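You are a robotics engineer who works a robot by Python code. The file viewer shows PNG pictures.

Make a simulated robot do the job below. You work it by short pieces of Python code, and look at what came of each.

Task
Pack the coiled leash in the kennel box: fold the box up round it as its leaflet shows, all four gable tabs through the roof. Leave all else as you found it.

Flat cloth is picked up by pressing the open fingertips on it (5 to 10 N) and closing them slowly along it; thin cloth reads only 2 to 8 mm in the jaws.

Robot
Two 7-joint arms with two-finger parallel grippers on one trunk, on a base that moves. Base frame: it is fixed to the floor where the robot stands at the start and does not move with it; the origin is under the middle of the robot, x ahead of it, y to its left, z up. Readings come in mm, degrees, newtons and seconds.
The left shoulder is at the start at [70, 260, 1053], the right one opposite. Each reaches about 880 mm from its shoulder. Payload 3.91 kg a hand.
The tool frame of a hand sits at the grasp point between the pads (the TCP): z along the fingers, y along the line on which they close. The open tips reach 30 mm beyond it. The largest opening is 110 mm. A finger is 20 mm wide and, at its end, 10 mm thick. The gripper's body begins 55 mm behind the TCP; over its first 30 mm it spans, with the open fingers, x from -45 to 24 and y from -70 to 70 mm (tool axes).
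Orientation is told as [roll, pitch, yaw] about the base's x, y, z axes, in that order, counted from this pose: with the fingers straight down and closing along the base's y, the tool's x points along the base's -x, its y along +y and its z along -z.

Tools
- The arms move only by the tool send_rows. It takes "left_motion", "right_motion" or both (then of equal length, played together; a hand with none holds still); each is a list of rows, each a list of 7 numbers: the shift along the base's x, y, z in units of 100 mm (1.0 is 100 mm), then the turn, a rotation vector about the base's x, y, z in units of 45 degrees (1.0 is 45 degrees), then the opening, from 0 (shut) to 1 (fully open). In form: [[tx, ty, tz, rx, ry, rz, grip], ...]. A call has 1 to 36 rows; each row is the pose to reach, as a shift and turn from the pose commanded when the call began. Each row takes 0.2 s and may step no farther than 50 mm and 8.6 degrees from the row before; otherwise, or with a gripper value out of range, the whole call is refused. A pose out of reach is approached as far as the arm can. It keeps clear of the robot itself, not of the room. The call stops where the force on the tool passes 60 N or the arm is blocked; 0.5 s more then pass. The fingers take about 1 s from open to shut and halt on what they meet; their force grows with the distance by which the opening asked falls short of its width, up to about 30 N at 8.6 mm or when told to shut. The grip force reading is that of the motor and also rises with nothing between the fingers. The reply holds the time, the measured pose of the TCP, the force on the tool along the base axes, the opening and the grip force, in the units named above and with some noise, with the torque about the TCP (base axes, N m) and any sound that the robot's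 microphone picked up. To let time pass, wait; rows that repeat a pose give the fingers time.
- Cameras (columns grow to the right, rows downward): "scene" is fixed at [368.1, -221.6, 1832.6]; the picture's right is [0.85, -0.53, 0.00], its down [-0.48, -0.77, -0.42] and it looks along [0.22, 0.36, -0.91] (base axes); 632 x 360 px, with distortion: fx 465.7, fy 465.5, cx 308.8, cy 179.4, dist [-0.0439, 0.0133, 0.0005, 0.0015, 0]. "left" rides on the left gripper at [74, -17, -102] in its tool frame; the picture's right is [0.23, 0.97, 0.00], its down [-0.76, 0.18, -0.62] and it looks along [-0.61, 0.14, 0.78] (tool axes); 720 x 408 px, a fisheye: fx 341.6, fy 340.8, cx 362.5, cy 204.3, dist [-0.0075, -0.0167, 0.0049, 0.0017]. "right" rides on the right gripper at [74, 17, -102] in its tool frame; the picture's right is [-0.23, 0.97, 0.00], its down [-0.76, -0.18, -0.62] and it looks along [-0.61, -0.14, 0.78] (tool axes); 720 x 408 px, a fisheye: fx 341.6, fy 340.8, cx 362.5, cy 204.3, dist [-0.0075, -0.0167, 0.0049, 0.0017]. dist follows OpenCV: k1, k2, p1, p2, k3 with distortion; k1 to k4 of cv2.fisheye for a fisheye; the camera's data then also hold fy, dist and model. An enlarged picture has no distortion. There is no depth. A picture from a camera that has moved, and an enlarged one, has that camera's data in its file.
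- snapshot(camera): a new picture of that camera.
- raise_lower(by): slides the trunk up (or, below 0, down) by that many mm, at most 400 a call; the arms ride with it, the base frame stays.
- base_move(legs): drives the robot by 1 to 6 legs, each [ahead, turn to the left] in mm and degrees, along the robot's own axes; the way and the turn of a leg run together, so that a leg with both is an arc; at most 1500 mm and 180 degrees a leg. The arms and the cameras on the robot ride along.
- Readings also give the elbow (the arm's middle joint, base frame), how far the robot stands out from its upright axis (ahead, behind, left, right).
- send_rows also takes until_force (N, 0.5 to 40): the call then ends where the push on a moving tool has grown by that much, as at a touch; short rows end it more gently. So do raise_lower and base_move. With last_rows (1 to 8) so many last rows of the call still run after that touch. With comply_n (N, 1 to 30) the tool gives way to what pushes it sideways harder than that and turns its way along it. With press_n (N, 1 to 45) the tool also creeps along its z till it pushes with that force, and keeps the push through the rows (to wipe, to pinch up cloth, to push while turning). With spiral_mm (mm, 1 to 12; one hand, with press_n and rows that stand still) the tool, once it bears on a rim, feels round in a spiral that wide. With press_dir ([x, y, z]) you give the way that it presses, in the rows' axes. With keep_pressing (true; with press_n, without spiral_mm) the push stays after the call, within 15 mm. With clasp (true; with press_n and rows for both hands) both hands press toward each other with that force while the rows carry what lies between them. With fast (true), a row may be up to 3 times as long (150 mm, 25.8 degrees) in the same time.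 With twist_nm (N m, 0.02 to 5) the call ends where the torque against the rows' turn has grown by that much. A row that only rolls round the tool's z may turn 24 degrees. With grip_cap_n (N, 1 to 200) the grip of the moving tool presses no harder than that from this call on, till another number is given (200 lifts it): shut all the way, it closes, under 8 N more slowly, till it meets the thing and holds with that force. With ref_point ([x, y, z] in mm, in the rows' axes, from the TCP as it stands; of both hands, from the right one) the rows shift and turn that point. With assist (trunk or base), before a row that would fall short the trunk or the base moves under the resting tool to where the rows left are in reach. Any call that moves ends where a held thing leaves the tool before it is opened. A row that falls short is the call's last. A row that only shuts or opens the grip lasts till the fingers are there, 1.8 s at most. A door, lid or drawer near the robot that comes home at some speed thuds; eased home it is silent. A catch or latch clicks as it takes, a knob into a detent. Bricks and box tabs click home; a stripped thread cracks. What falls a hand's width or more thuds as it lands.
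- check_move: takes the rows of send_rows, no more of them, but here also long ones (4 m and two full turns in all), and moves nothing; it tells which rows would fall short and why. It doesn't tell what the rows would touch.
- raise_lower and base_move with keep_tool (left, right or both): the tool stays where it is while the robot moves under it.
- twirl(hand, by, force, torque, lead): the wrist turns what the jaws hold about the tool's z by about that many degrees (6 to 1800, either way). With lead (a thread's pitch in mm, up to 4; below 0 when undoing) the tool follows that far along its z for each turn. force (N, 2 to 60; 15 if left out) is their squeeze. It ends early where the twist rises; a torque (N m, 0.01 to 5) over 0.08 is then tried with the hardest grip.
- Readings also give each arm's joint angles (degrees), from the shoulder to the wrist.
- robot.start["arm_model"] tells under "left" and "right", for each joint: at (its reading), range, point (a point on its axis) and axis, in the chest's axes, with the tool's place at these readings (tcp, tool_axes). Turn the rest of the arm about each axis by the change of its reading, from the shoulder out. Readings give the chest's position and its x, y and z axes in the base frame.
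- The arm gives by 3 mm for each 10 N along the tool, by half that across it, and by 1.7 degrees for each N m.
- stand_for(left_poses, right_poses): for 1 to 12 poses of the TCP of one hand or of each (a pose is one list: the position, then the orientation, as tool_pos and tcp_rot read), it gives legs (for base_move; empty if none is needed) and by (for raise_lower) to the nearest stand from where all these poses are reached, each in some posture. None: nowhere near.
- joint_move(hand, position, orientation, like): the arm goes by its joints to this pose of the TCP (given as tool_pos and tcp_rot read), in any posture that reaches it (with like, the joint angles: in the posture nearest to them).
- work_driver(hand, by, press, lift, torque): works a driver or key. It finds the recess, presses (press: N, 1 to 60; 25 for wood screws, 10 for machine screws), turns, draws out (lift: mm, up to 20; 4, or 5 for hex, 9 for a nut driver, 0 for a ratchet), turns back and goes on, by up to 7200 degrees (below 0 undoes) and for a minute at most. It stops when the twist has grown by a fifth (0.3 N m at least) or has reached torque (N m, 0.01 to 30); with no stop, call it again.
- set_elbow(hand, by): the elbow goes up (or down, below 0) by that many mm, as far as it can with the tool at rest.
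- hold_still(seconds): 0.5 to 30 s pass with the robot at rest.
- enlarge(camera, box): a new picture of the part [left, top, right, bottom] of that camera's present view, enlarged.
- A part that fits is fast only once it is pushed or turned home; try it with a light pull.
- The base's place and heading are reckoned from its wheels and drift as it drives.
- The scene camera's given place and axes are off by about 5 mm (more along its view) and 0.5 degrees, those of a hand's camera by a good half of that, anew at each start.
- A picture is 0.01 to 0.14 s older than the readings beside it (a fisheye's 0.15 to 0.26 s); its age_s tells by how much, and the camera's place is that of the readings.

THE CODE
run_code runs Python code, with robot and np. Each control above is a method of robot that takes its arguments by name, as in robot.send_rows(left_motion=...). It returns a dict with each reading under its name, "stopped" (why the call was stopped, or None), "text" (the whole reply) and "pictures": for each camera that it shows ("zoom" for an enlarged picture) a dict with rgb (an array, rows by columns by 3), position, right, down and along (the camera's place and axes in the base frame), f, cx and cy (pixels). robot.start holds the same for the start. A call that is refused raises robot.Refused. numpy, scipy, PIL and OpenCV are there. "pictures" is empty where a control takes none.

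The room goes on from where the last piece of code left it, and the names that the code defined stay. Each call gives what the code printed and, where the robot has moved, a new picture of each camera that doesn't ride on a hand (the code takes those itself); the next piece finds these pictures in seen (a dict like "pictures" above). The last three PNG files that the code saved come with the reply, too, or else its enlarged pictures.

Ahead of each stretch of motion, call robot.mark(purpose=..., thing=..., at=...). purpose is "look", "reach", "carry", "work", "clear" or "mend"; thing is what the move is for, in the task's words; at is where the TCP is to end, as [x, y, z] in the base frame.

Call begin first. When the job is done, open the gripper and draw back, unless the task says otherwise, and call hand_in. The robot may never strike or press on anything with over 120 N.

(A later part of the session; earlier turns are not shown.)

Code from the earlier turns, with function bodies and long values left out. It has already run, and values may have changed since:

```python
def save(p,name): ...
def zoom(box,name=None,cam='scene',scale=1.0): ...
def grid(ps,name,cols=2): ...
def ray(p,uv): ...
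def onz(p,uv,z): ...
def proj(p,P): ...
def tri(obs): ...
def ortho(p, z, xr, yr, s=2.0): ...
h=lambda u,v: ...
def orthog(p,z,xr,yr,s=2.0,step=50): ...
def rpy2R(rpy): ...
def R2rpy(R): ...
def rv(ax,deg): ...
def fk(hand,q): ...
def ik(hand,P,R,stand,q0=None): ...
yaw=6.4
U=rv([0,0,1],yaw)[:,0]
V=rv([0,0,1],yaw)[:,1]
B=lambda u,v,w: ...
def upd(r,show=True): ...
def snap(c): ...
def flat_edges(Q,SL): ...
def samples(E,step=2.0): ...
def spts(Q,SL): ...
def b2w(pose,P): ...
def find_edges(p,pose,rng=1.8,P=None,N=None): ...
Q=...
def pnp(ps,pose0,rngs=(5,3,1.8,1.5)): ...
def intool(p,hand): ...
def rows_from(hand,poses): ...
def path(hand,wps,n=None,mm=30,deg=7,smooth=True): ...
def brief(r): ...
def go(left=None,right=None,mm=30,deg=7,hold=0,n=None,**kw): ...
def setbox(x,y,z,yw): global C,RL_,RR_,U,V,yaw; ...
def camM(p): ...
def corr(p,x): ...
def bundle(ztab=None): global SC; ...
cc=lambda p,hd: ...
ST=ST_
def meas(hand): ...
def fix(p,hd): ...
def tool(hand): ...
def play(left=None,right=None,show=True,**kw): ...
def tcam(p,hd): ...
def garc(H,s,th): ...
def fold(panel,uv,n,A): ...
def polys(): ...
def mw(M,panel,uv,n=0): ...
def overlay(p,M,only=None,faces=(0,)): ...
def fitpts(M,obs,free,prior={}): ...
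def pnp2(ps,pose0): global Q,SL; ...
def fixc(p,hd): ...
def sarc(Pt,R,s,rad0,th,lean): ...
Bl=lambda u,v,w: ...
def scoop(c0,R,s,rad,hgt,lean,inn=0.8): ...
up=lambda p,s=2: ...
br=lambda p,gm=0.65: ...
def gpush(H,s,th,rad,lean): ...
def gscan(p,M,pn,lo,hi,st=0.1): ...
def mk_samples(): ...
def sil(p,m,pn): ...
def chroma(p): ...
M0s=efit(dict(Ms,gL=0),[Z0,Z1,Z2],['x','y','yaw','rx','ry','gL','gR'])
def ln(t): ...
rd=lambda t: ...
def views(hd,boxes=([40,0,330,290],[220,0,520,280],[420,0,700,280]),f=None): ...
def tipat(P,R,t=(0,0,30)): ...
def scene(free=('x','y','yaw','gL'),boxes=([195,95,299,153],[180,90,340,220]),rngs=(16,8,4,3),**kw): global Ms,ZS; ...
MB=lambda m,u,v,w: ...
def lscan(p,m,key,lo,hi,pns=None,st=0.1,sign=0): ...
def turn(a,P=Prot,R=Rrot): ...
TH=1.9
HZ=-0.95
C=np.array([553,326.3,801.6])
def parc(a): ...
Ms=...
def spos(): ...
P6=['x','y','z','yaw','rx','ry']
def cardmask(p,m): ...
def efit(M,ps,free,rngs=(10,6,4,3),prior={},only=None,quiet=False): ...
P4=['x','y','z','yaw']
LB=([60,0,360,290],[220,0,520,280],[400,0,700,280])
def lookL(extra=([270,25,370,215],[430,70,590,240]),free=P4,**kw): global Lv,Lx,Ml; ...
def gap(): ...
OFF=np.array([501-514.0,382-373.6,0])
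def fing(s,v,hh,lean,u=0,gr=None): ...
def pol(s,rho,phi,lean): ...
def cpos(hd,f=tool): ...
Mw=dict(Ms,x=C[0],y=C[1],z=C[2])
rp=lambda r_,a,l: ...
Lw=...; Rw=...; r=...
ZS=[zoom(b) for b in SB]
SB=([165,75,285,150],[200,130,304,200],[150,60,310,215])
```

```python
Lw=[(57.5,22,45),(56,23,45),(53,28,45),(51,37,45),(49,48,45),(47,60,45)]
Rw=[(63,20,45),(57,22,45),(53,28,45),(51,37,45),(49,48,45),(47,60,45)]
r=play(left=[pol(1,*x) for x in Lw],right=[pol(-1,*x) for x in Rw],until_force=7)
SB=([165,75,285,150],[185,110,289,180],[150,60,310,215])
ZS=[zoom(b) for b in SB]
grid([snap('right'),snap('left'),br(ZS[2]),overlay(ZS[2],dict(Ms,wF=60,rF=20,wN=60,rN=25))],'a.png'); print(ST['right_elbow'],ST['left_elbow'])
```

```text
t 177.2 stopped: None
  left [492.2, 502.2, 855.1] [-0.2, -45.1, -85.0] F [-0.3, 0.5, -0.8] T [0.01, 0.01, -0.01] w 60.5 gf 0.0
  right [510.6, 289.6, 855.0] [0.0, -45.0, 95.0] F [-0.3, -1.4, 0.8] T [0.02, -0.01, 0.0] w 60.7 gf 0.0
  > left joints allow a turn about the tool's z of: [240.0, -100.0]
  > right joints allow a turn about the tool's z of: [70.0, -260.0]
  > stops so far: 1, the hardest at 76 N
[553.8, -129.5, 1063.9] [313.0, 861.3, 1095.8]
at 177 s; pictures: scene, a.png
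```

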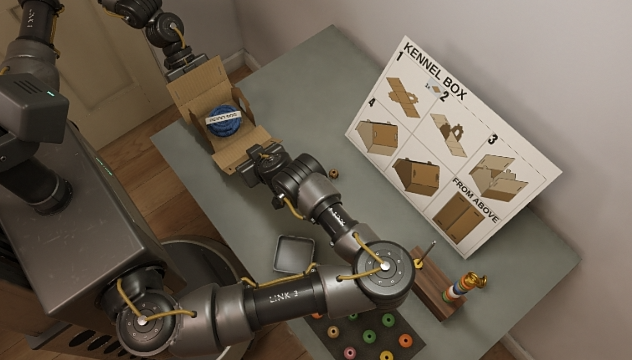

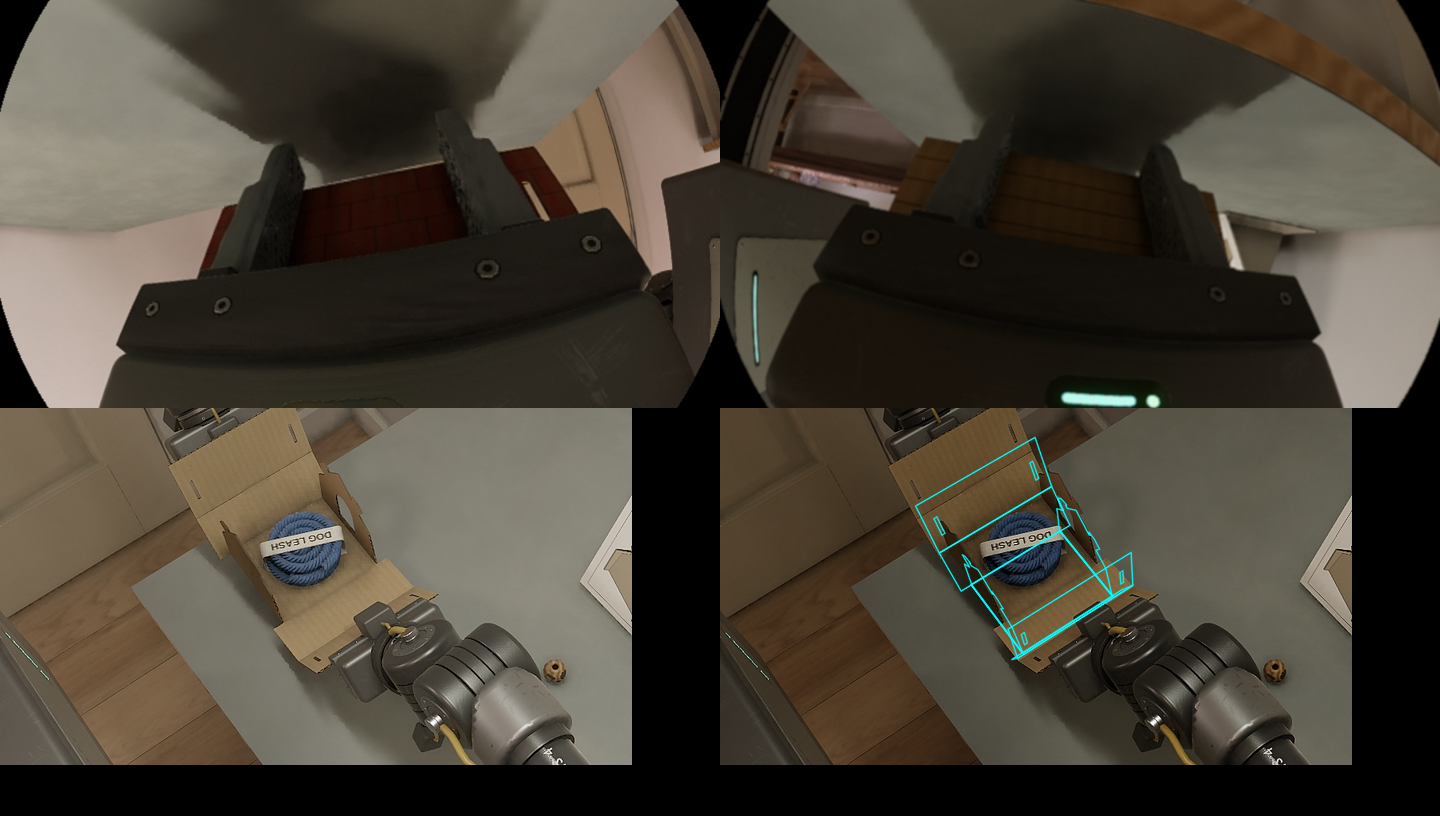

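```python
SB=([150,50,280,135],[175,110,289,185],[140,45,310,200])
ZS=[zoom(b) for b in SB]
Lv=views('left',boxes=([150,80,560,290],),f=fixc); Rv=views('right',boxes=([170,80,600,290],),f=fixc)
grid([up(br(p)) for p in ZS[:2]],'a.png',1); grid([br(Lv[0]),br(Rv[0])],'b.png')
```

```text
at 177 s; pictures: a.png, b.png
```

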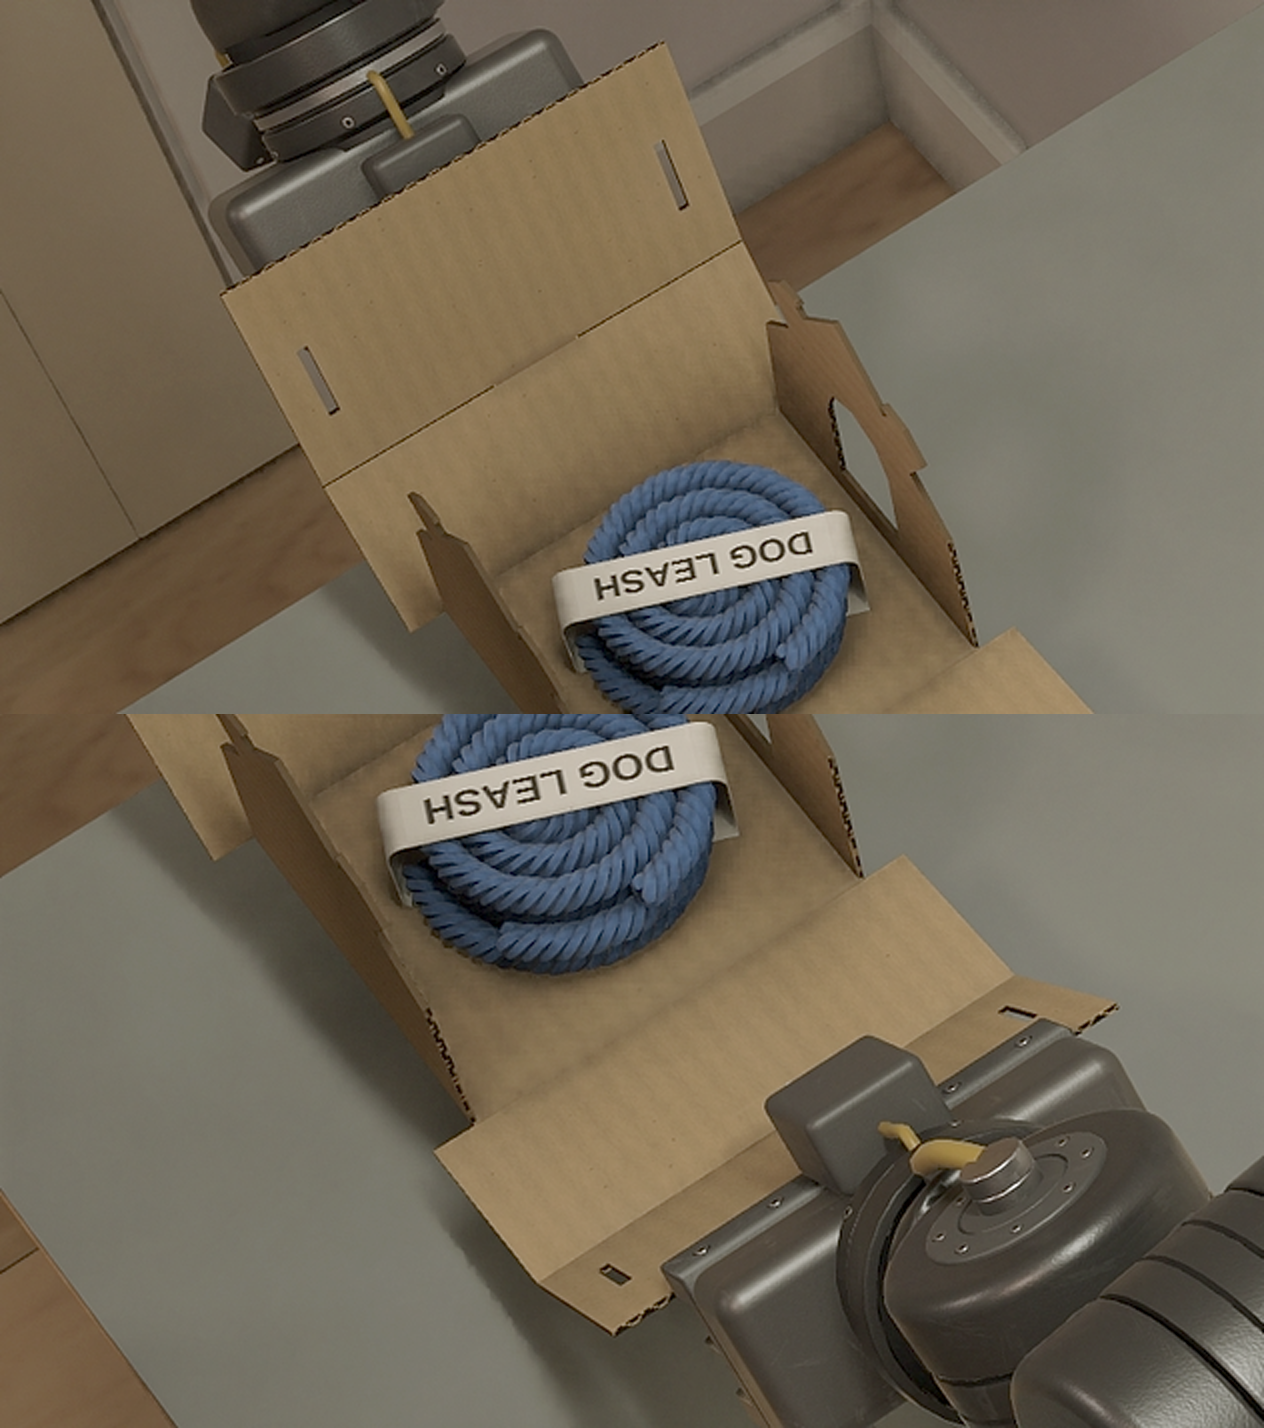

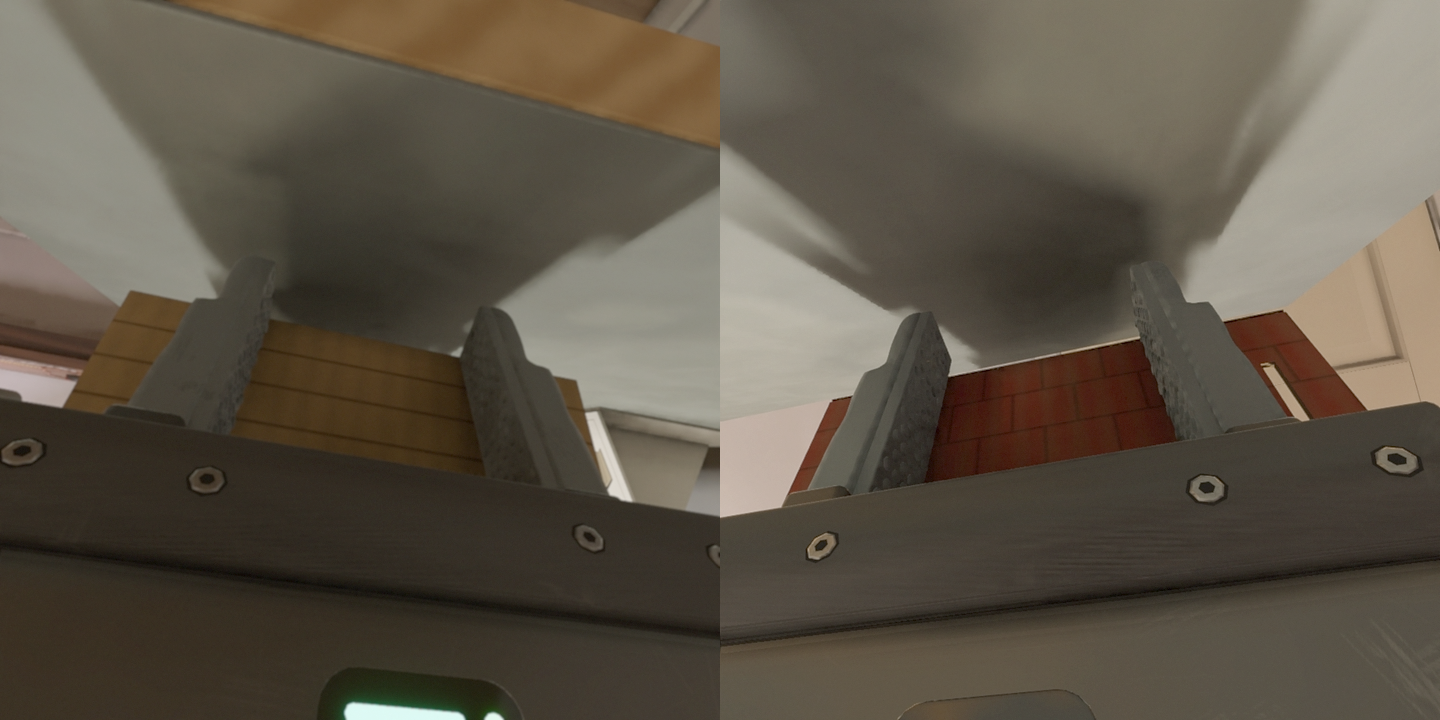

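```python
a,b=ZS[0],ZS[1]
def toS(p): q=dict(p); q['position']=p['position']-OFF-[0,0,801.8-ZT]; return q
ZT=M0s['z']; l=toS(Lv[0]); rr_=toS(Rv[0])
obs=[(a,'rF',(181.7,72.3),0,h(222,297)),(a,'rF',(181.7,-72.3),0,h(666,45)),(a,'wF',(106.8,72.3),0,h(324,486)),(a,'wF',(106.8,-72.3),0,h(742,240)),(a,'wF',(53.8,72.3),0,h(411,631)),(a,'wN',(-53.8,-72.3),0,h(1017,628)),
(b,'wN',(-53.8,72.3),0,h(436,1150-714)),(b,'wN',(-53.8,-72.3),0,h(904,855-714)),(b,'wN',(-106.8,72.3),0,h(536,1282-714)),(b,'wN',(-106.8,-72.3),0,h(1014,976-714)),(b,'rN',(-181.7,72.3),0,h(612,1330-714)),(b,'rN',(-181.7,-72.3),0,h(1115,1003-714)),
(a,'gR',Q[0]*[1,-1],-TH,h(839,321)),(a,'gR',Q[6]*[-1,-1],-TH,h(927,466)),(a,'gL',Q[0],0,h(469,548)),
(l,'wF',(53.8,72.3),-TH,(130,291)),(l,'wF',(53.8,-72.3),-TH,(576,380)),(rr_,'rN',(-107.2,72.3),-TH,(563,312)),(rr_,'rN',(-107.2,-72.3),-TH,(111,401))]
Ms=fitpts(dict(Ms,wF=55,rF=20,wN=20,rN=35,z=ZT+15,y=400),obs,P6+['wF','rF','wN','rN','gR','gL'])
Mw=dict(Ms,x=Ms['x']+OFF[0],y=Ms['y']+OFF[1],z=Ms['z']+801.8-ZT)
for pn,u in(('rF',181.7),('wF',106.8),('f',53.4),('f',-53.4),('wN',-106.8),('rN',-181.7)):
    d=mw(Mw,pn,(u,0),HZ)[0]-C; print(pn,u,np.round([d@U,d@V,d[2]+.95],1))
print(cpos('left'),cpos('right'))
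for hd,pn,s in(('left','rF',1),('right','rN',-1)):
    P,R=tool(hd); print(hd,'roof edge in tool',(R.T@(mw(Mw,pn,(s*181.7,0),-TH)[0]-P)).round(1))
```

```text
{'x': (511.46, 0.25), 'y': (409.87, 0.37), 'z': (835.58, 0.38), 'yaw': (95.16, 0.11), 'rx': (-0.43, 0.18), 'ry': (-0.67, 0.26), 'wF': (54.69, 1.59), 'rF': (21.44, 2.15), 'wN': (10.65, 0.68), 'rN': (38.1, 0.78), 'gR': (89.22, 0.34), 'gL': (89.7, 0.36)} res [ 1.4 -0.8  1.  -1.4  0.6 -1.4  0.1 -1.2  1.8  0.5 -1.2 -0.8 -0.3 -0.4
  0.3 -1.1  1.9 -0.5  1.3 -1.2  0.3 -0.1  1.  -0.7  0.4  1.2  0.9  1.1
 -0.4 -0.8 -2.7 -3.4 -3.1 -0.1  3.7 -3.6  0.8  0.9]
rF 181.7 [ -2.  123.8 157.3]
wF 106.8 [ -1.4 106.6  84. ]
f 53.4 [-1.  76.1 39.9]
f -53.4 [ -0.5 -31.2  38.6]
wN -106.8 [ -0.4 -84.   47.9]
rN -181.7 [  -0.6 -134.3  103.9]
[-0.  77.5 40.7] [  0.  -77.5  40.7]
left roof edge in tool [-58.9  -2.  -85.7]
right roof edge in tool [-13.6   0.6 -54.9]
at 177 s; pictures: none, as the robot has not moved
```

```python
robot.mark(purpose='mend',thing='kennel box (set back on the table)',at=list(fing(1,106,30,40)[0]))
Lw=[(78,36,45),(79,28,45),(81,20,45),(86,18,45),(93,19,45),(100,24,43),(106,31,40),(106,31,40)]
Rw=[(77.5,36,45),(77.5,28,45),(77.5,21,45),(77.5,18,45),(77.5,17.5,45),(77.5,17.5,45),(77.5,17.5,45),(77.5,17.5,45)]
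r=play(left=[fing(1,*x) for x in Lw],right=[fing(-1,*x) for x in Rw],until_force=7)
SB=([160,60,285,145],[185,115,295,190],[140,45,310,200])
scene(free=('x','y','yaw','gR','rN','rF','wF','wN'),boxes=SB,rngs=(24,16,8,4,3),z=ZT,rx=0,ry=0,wF=46,rF=20,wN=22,rN=28)
grid([snap('right'),snap('left'),br(ZS[2]),overlay(ZS[2],Ms)],'a.png')
```

```text
t 180.5 stopped: None
  left [489.3, 526.5, 848.3] [0.1, -39.9, -85.1] F [0.5, 0.4, 0.0] T [0.0, 0.01, 0.0] w 60.5 gf 0.1
  right [510.0, 288.9, 831.8] [0.0, -45.0, 95.1] F [0.5, -0.1, -0.2] T [-0.01, 0.01, -0.01] w 60.7 gf 0.1
  > left joints allow a turn about the tool's z of: [240.0, -100.0]
  > right joints allow a turn about the tool's z of: [80.0, -260.0]
  > stops so far: 1, the hardest at 76 N
{'x': (512.33, 0.15), 'y': (417.44, 0.42), 'yaw': (95.71, 0.13), 'gR': (90.26, 0.16), 'rN': (49.13, 1.54), 'rF': (30.69, 4.65), 'wF': (42.69, 4.18), 'wN': (6.76, 1.2)} {'gR': 154, 'wF': 48, 'rF': 61, 'wN': 85, 'rN': 67, 'gL': 7} med 0.51 bias 1.94
at 181 s; pictures: scene, a.png
```

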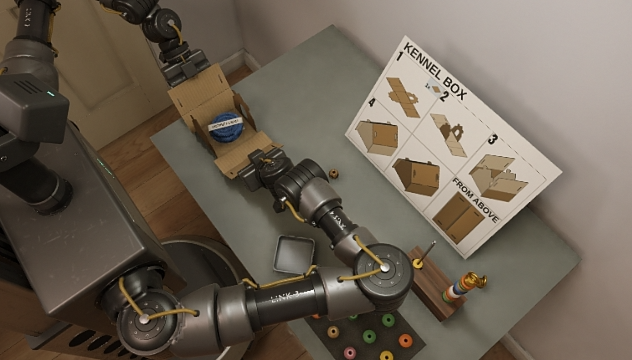

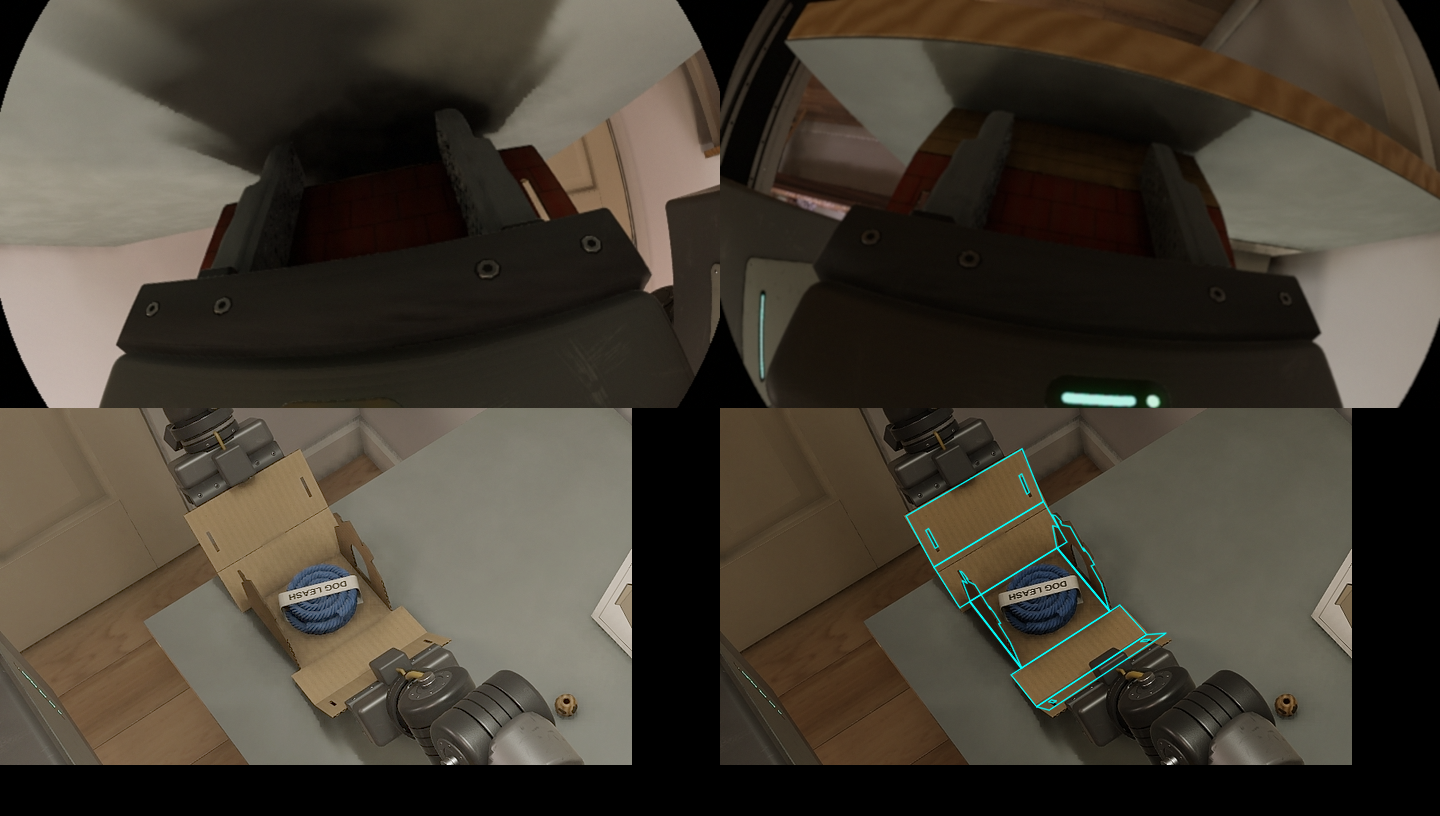

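```python
Lv=views('left',boxes=([150,80,560,290],),f=fixc); Rv=views('right',boxes=([170,80,600,290],),f=fixc)
Ms=efit(dict(Ms,z=ZT+4,ry=4,y=413,wF=48,rF=25,wN=14,rN=38),ZS,P6+['gR','rN','rF','wF','wN'],rngs=(12,6,4,3))
Cn=spos()+[0,0,.2]; print((Cn-C)@V,(Cn-C)@U)
setbox(*(C+23*V-0.5*U),5.2); print(cpos('left'),cpos('right'))
robot.mark(purpose='work',thing='kennel box: left wall',at=list(fing(1,53,41,40)[0]))
r=play(left=[fing(1,*x) for x in [(80,34,40),(74,38,40),(67,40,40),(60,41,40),(55,41,40)]],until_force=5)
scene(free=P6+['gR','rN','rF','wF','wN'],boxes=SB,rngs=(24,16,8,4,3),wF=90,rF=22,wN=20,rN=30,ry=1,z=ZT+1)
grid([snap('right'),snap('left'),br(ZS[2]),overlay(ZS[2],Ms)],'a.png')
```

```text
{'x': (510.34, 0.21), 'y': (405.23, 0.82), 'z': (808.02, 1.35), 'yaw': (95.0, 0.1), 'rx': (-0.55, 0.2), 'ry': (6.33, 0.26), 'gR': (88.92, 0.18), 'rN': (41.09, 0.88), 'rF': (14.75, 2.79), 'wF': (52.92, 2.07), 'wN': (7.17, 0.63)} {'gR': 204, 'wF': 66, 'rF': 65, 'wN': 131, 'rN': 73, 'gL': 9} med 0.31 bias 0.52
17.92864705369605 -2.2651367527388357
[ 0.9 83.  31. ] [   0.  -100.5   17.5]
t 182.2 stopped: None
  left [492.3, 498.3, 859.5] [0.0, -39.9, -85.1] F [1.0, 0.2, -0.6] T [-0.01, 0.03, 0.02] w 60.5 gf 0.0
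  right [510.3, 288.4, 831.9] [0.0, -45.0, 95.1] F [0.3, -0.7, 0.1] T [-0.04, 0.04, 0.01] w 60.7 gf 0.0
  > left joints allow a turn about the tool's z of: [240.0, -90.0]
  > stops so far: 1, the hardest at 76 N
{'x': (509.66, 0.4), 'y': (403.34, 1.43), 'z': (837.42, 2.1), 'yaw': (95.13, 0.14), 'rx': (-5.8, 0.2), 'ry': (-10.78, 0.34), 'gR': (84.24, 0.19), 'rN': (51.48, 1.57), 'rF': (-25.35, 4.4), 'wF': (112.43, 1.23), 'wN': (13.12, 1.18)} {'gL': 7, 'gR': 178, 'wF': 22, 'rF': 47, 'wN': 114, 'rN': 86} med 0.29 bias -0.25
at 182 s; pictures: scene, a.png
```

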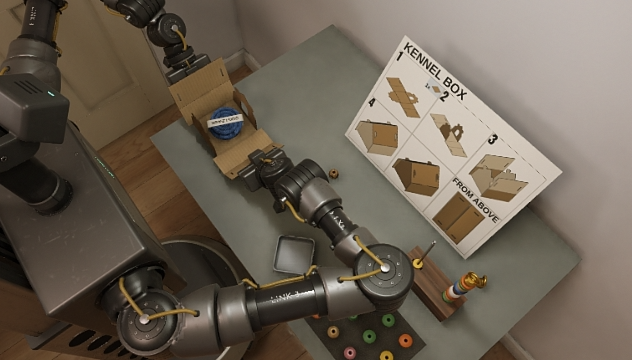

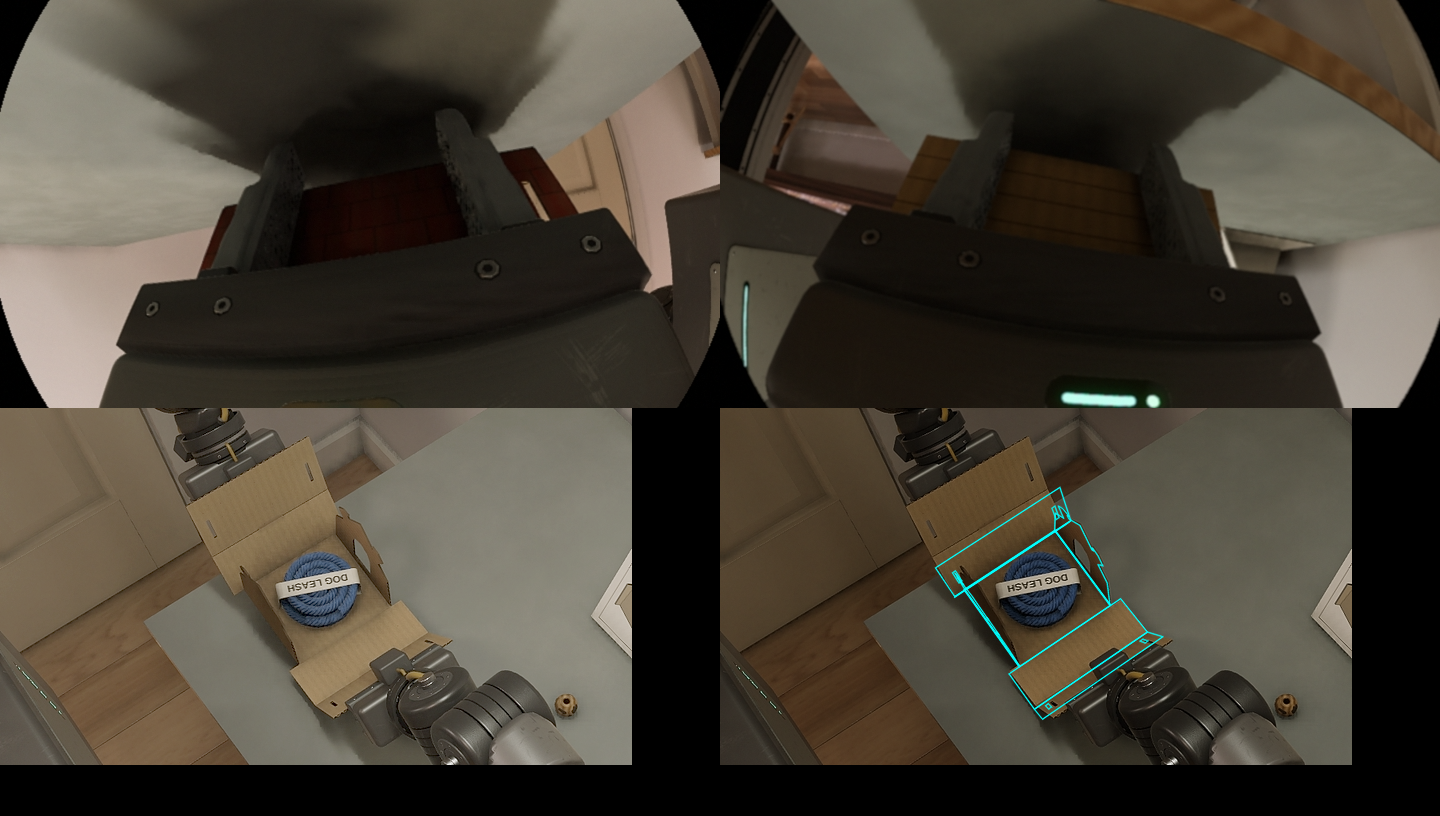

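```python
robot.mark(purpose='mend',thing='kennel box (set down and hold)',at=list(fing(1,10,34,18)[0]))
r=play(left=[fing(1,*x) for x in [(59,37,40),(66,31,40),(74,27,40),(84,26,40),(97,28,40),(115,33,40),(138,42,38),(162,58,33),(172,85,27),(160,118,21),(130,135,18),(95,132,18),(60,115,18),(35,90,18),(22,70,18),(18,62,18),(18,62,18)]])
scene(free=P6+['gR','rN','rF','wF','wN'],boxes=SB,rngs=(24,16,8,4,3),wF=32,rF=18,wN=7,rN=41,ry=6,rx=0,z=ZT+6,y=406,x=511,gR=89,gL=90)
grid([snap('right'),snap('left'),br(ZS[2]),overlay(ZS[2],Ms)],'a.png')
```

```text
t 186.2 stopped: None
  left [497.5, 454.1, 886.9] [0.1, -18.0, -84.8] F [-0.3, -0.5, -1.1] T [0.05, -0.01, -0.01] w 60.5 gf 0.0
  right [510.2, 289.0, 831.6] [0.0, -45.0, 95.0] F [0.1, 1.2, -0.4] T [-0.03, 0.0, 0.0] w 60.7 gf 0.1
  > left joints allow a turn about the tool's z of: [260.0, -70.0]
  > stops so far: 1, the hardest at 76 N
{'x': (509.71, 0.21), 'y': (408.2, 0.86), 'z': (806.5, 1.39), 'yaw': (95.11, 0.09), 'rx': (-0.78, 0.26), 'ry': (6.39, 0.25), 'gR': (88.62, 0.26), 'rN': (40.63, 0.86), 'rF': (-16.99, 3.59), 'wF': (32.53, 2.61), 'wN': (6.29, 0.62)} {'gL': 14, 'gR': 210, 'wF': 85, 'rF': 2, 'wN': 136, 'rN': 68} med 0.28 bias 0.39
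at 186 s; pictures: scene, a.png
```

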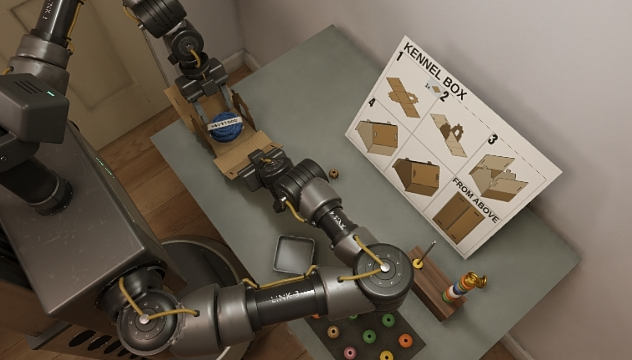

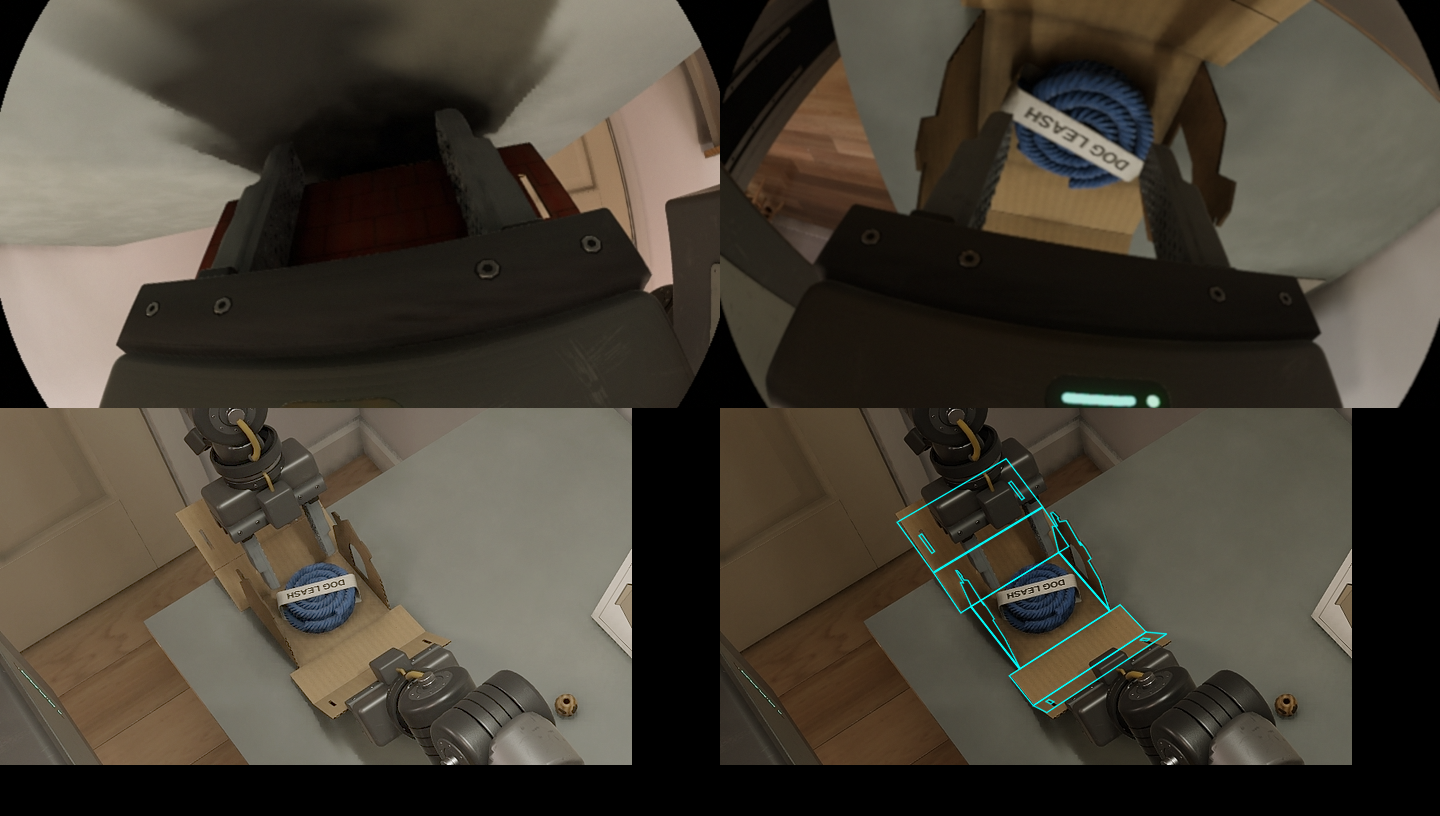

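```python
setbox(*(C-1.5*V-1.5*U),5.1)
robot.mark(purpose='reach',thing='coiled leash (to hold the box down)',at=list(fing(1,5,37,25)[0]))
gl=28/110
r=play(left=[fing(1,12,55,21,gr=0.4),fing(1,7,47,25,gr=gl),fing(1,5,42,25,gr=gl),fing(1,5,38,25,gr=gl),fing(1,5,33,25,gr=gl)],right=[fing(-1,v,18.5,45) for v in(100,101,102,102,102)],until_force=3)
P,R=tool('left'); r=play(left=[(P,R,gl)]*3,press_n=8,press_dir=[0,0,-1],keep_pressing=True)
scene(free=['x','y','yaw','gR','rN','wF','wN'],boxes=SB,rngs=(24,16,8,4,3),wF=22,rF=5,wN=22,rN=28,ry=0,rx=0,z=ZT,gR=89,gL=90)
print(spos(),C)
Lv=views('left',boxes=LB); Ml=efit(dict(Ms,x=spos()[0],y=spos()[1],z=802.5),Lv,P4+['gL','gR'],rngs=(20,10,5,3))
grid([snap('right'),snap('left'),overlay(ZS[2],Ms)],'a.png'); grid([overlay(dict(p,rgb=br(p)),Ml) for p in(Lv[0],Lv[2])],'b.png')
```

```text
t 188.2 stopped: stopped in row 5 (left hand): the force on the tool changed by as much as was asked; the commanded pose now lies on the row's line, as far along as the tool got
  left [495.5, 442.7, 866.0] [-0.1, -25.0, -84.7] F [1.7, 0.7, 1.4] T [0.0, -0.03, 0.05] w 28.3 gf 0.0
  right [508.1, 286.7, 833.2] [0.0, -45.0, 95.0] F [0.2, -1.4, -0.4] T [-0.08, 0.0, 0.0] w 60.7 gf 0.0
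  > left joints allow a turn about the tool's z of: [260.0, -80.0]
  > right joints allow a turn about the tool's z of: [80.0, -260.0]
  > stops so far: 1, the hardest at 76 N
  > stopped in row 5 (left hand): the force on the tool changed by as much as was asked; the commanded pose now lies on the row's line, as far along as the tool got
t 189.1 stopped: None
  left [496.0, 444.4, 863.5] [0.0, -25.0, -84.8] F [-0.8, 0.4, 5.8] T [0.04, -0.04, 0.02] w 28.3 gf 0.0
  right [507.8, 286.6, 833.4] [0.0, -45.0, 95.0] F [0.8, -1.0, -1.0] T [-0.04, 0.01, -0.02] w 60.7 gf 0.0
  > left_mean force: [-0.27, 0.0, 3.36]
  > left_still pressing with: 8
  > right_mean force: [-0.09, -0.96, -0.71]
  > left joints allow a turn about the tool's z of: [260.0, -80.0]
  > stops so far: 1, the hardest at 76 N
{'x': (509.09, 0.07), 'y': (417.45, 0.17), 'yaw': (95.53, 0.08), 'gR': (89.05, 0.1), 'rN': (44.35, 0.65), 'wF': (34.68, 1.01), 'wN': (12.92, 0.46)} {'gL': 19, 'gR': 205, 'wF': 76, 'rF': 15, 'wN': 143, 'rN': 107} med 0.28 bias 0.63
[496.09225533 425.85022105 801.6       ] [497.30633933 417.20182632 801.8       ]
{'x': (497.61, 0.05), 'y': (428.76, 0.09), 'z': (803.04, 0.1), 'yaw': (94.96, 0.03), 'gL': (90.52, 0.07), 'gR': (89.18, 0.09)} {'gL': 80, 'wF': 50, 'rN': 9, 'gR': 87, 'rF': 2} med 0.22 bias -1.73
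at 189 s; pictures: scene, a.png, b.png
```

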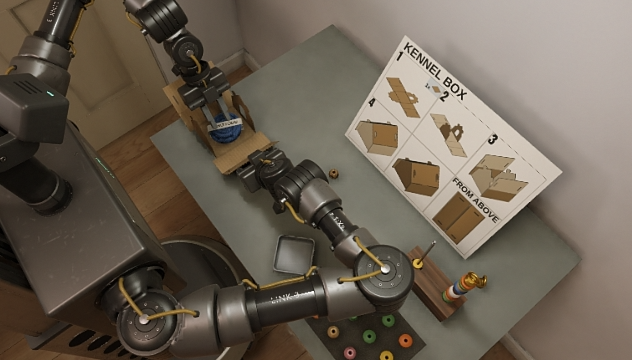

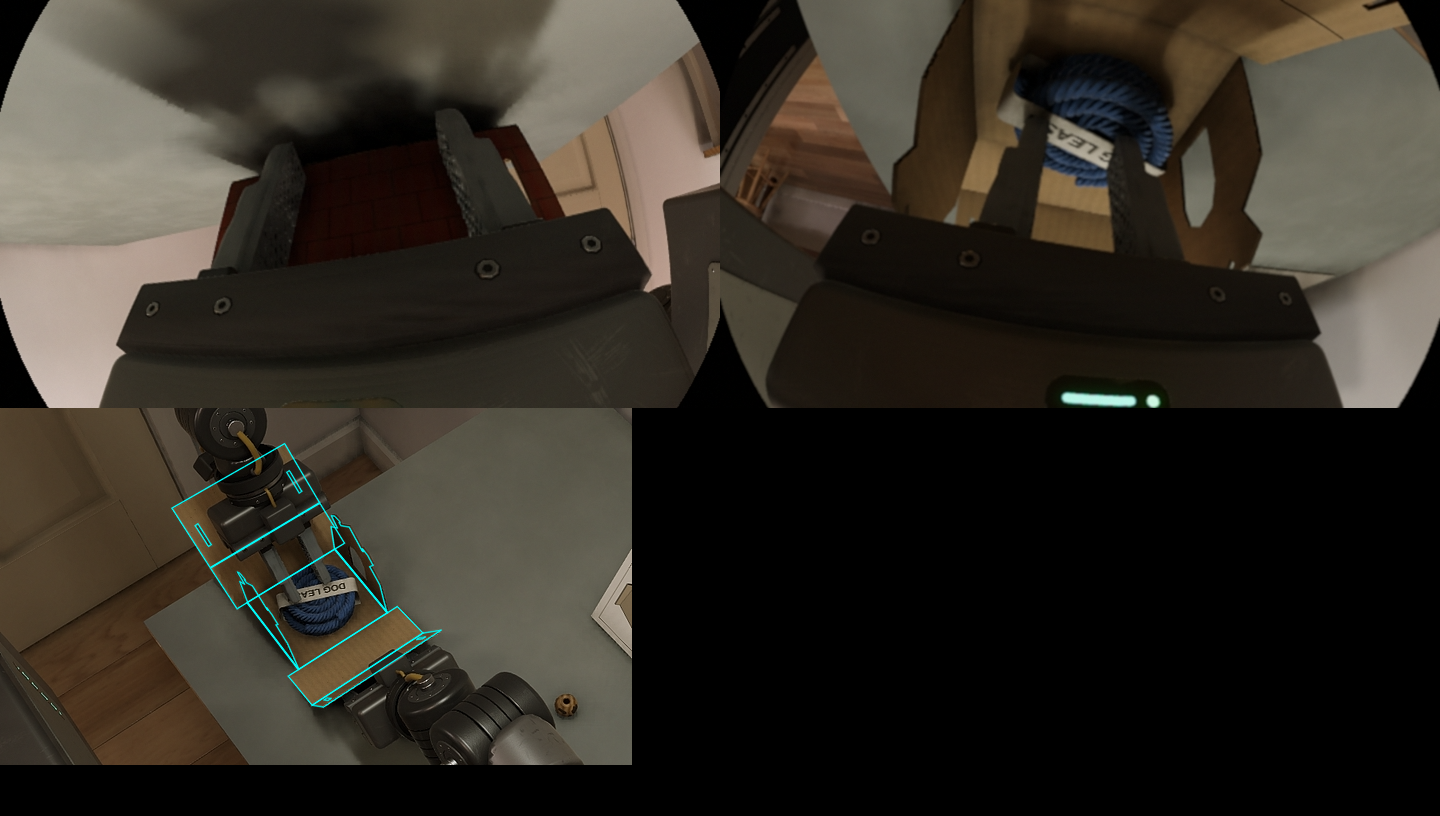

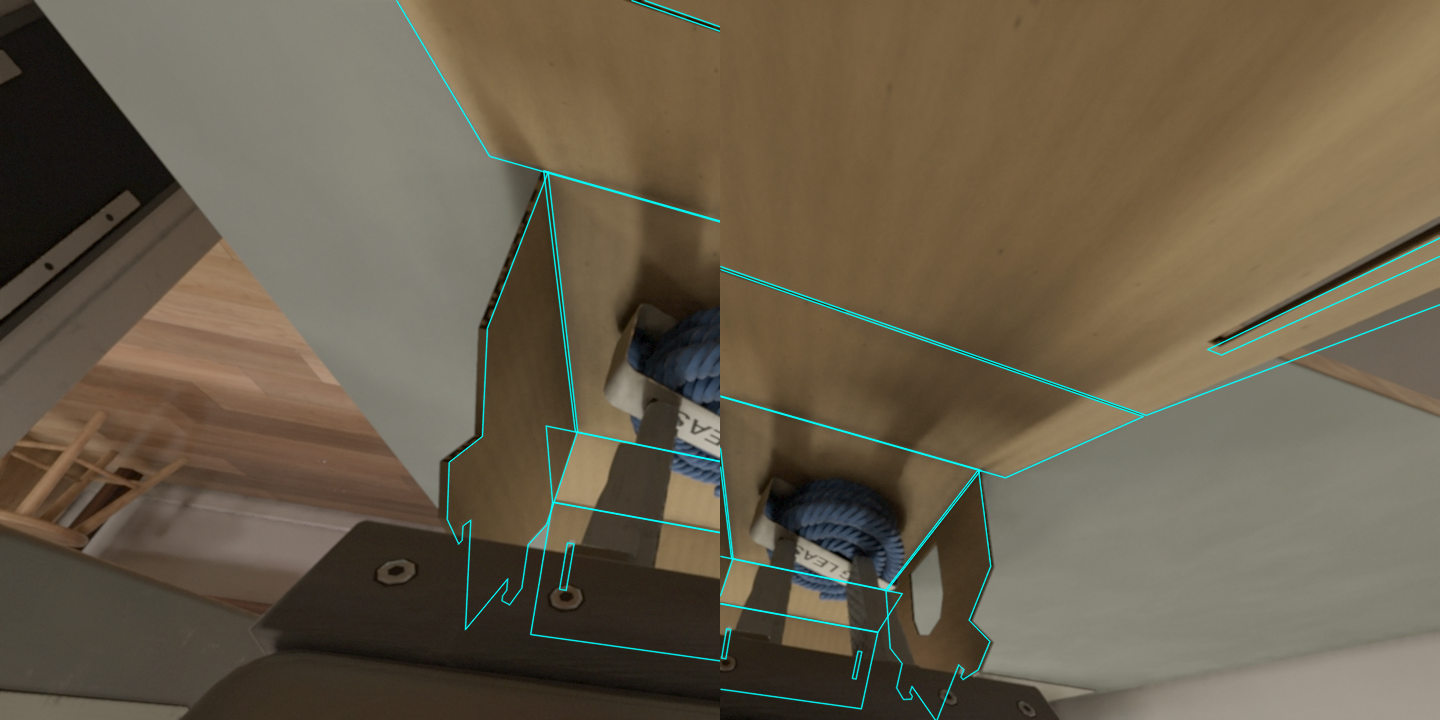

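```python
setbox(496.6,426.5,801.8,5.2); print(cpos('right'),cpos('left'))
robot.mark(purpose='work',thing='kennel box: right wall',at=list(pol(-1,46,93,40)[0]))
r=play(right=[pol(-1,*x) for x in [(57.5,21,45),(55,26,45),(53,33,45),(51,42,45),(48,54,43),(46,66,40),(46,75,40)]],until_force=5)
scene(free=['x','y','yaw','gR','rN','wF','wN'],boxes=SB,rngs=(24,16,8,4,3),wN=76,rN=26)
grid([snap('right'),snap('left'),br(ZS[2]),overlay(ZS[2],Ms)],'a.png')
```

```text
[  -1.1 -112.    18.2] [ 1.  -3.9 39.7]
t 191.8 stopped: None
  left [496.0, 444.4, 863.4] [0.0, -25.1, -84.8] F [-0.3, 1.5, 8.4] T [-0.05, -0.02, 0.0] w 28.3 gf 0.1
  right [506.8, 333.0, 860.7] [0.1, -40.1, 95.1] F [0.5, -1.1, 0.0] T [-0.01, 0.04, 0.02] w 60.7 gf 0.0
  > left_still pressing with: 8
  > right joints allow a turn about the tool's z of: [70.0, -270.0]
  > stops so far: 1, the hardest at 76 N
{'x': (509.26, 0.17), 'y': (417.43, 0.22), 'yaw': (95.69, 0.12), 'gR': (89.17, 0.19), 'rN': (208.33, 2.97), 'wF': (35.2, 1.11), 'wN': (81.22, 0.9)} {'gL': 11, 'gR': 128, 'wF': 76, 'rF': 13, 'wN': 60, 'rN': 33} med 0.36 bias 0.62
at 192 s; pictures: scene, a.png
```

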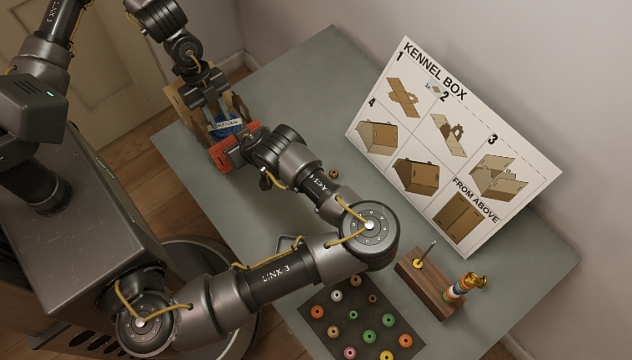

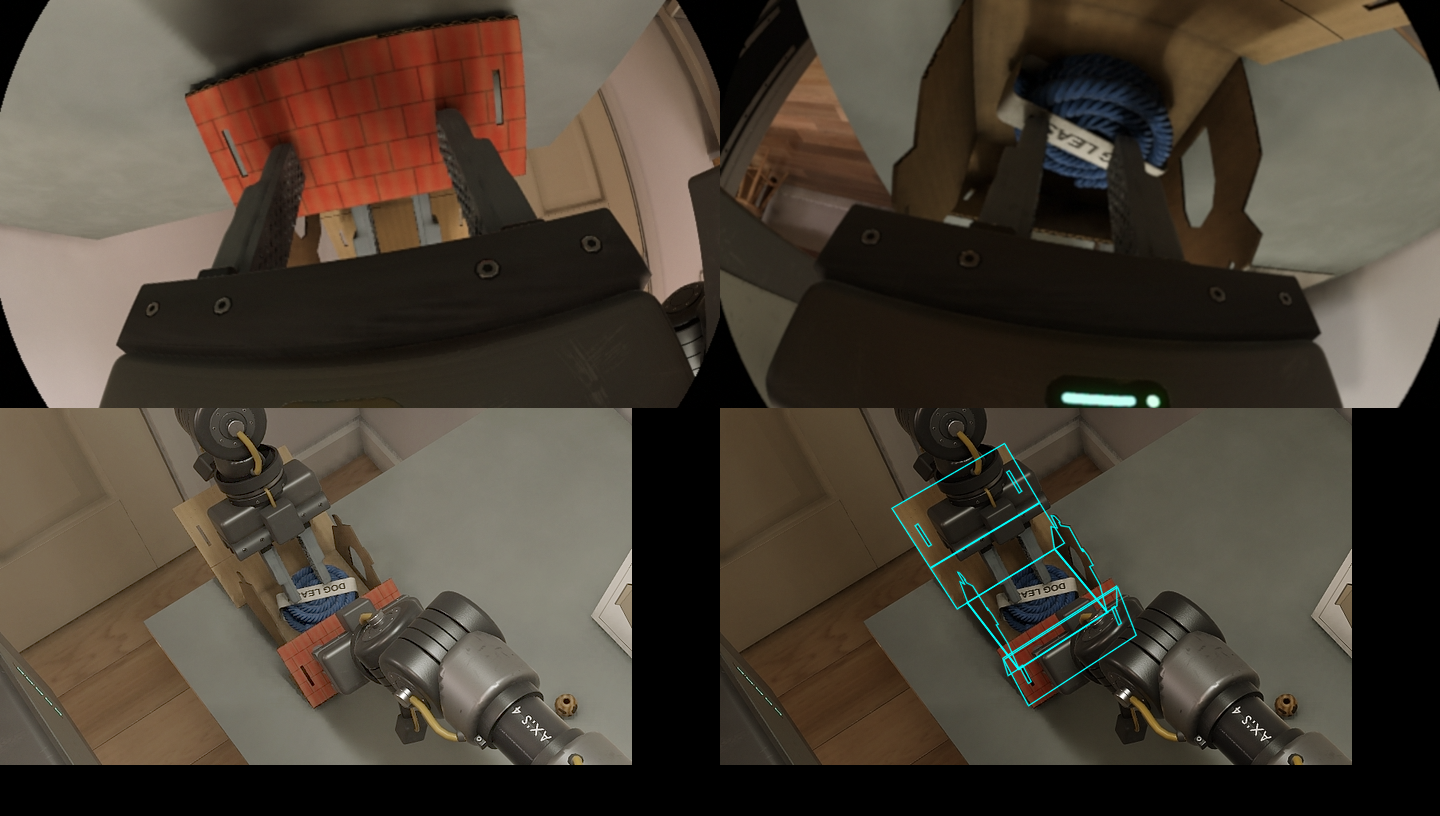

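```python
Rv=views('right',boxes=([160,40,340,230],[280,0,560,250],[420,0,580,210]),f=fixc)
Mr=dict(Ms,x=C[0],y=C[1],z=C[2],yaw=yaw+90,wN=10,rN=125)
Rs=fixc(snap('right'),'right')
Mr=fitpts(Mr,[(Rs,'rN',(-107.2,72.3),-TH,(518,20)),(Rs,'rN',(-107.2,-72.3),-TH,(186,97)),(Rs,'rN',(-181.7,72.3),-TH,(525,174))],['x','y','wN','rN'],prior={'y':1})
scene(free=['x','y','yaw','gR','rN','wF','wN'],boxes=SB,rngs=(12,8,4,3),wN=Mr['wN'],rN=Mr['rN'])
for pn,u in(('wN',-106.8),('rN',-181.7)):
    d=mw(Mr,pn,(u,0),HZ)[0]-C; print(pn,u,np.round([d@U,d@V,d[2]+.95],1))
grid([overlay(Rv[1],Mr),up(overlay(dict(ZS[1],rgb=br(ZS[1])),Ms))[:,:720]],'a.png')
```

```text
{'x': (496.43, 0.34), 'y': (429.04, 0.63), 'wN': (6.26, 0.53), 'rN': (130.71, 0.63)} res [ 0.7 -0.6 -0.4  0.1 -0.3  0.2]
{'x': (509.23, 0.12), 'y': (417.36, 0.22), 'yaw': (95.42, 0.07), 'gR': (89.28, 0.15), 'rN': (132.22, 0.99), 'wF': (32.83, 1.13), 'wN': (6.0, 0.51)} {'gL': 15, 'gR': 124, 'wF': 74, 'rF': 12, 'rN': 53, 'wN': 47} med 0.28 bias 0.98
wN -106.8 [ 1.000e-01 -1.045e+02  5.900e+00]
rN -181.7 [  0.1 -49.4  57.2]
at 192 s; pictures: a.png
```

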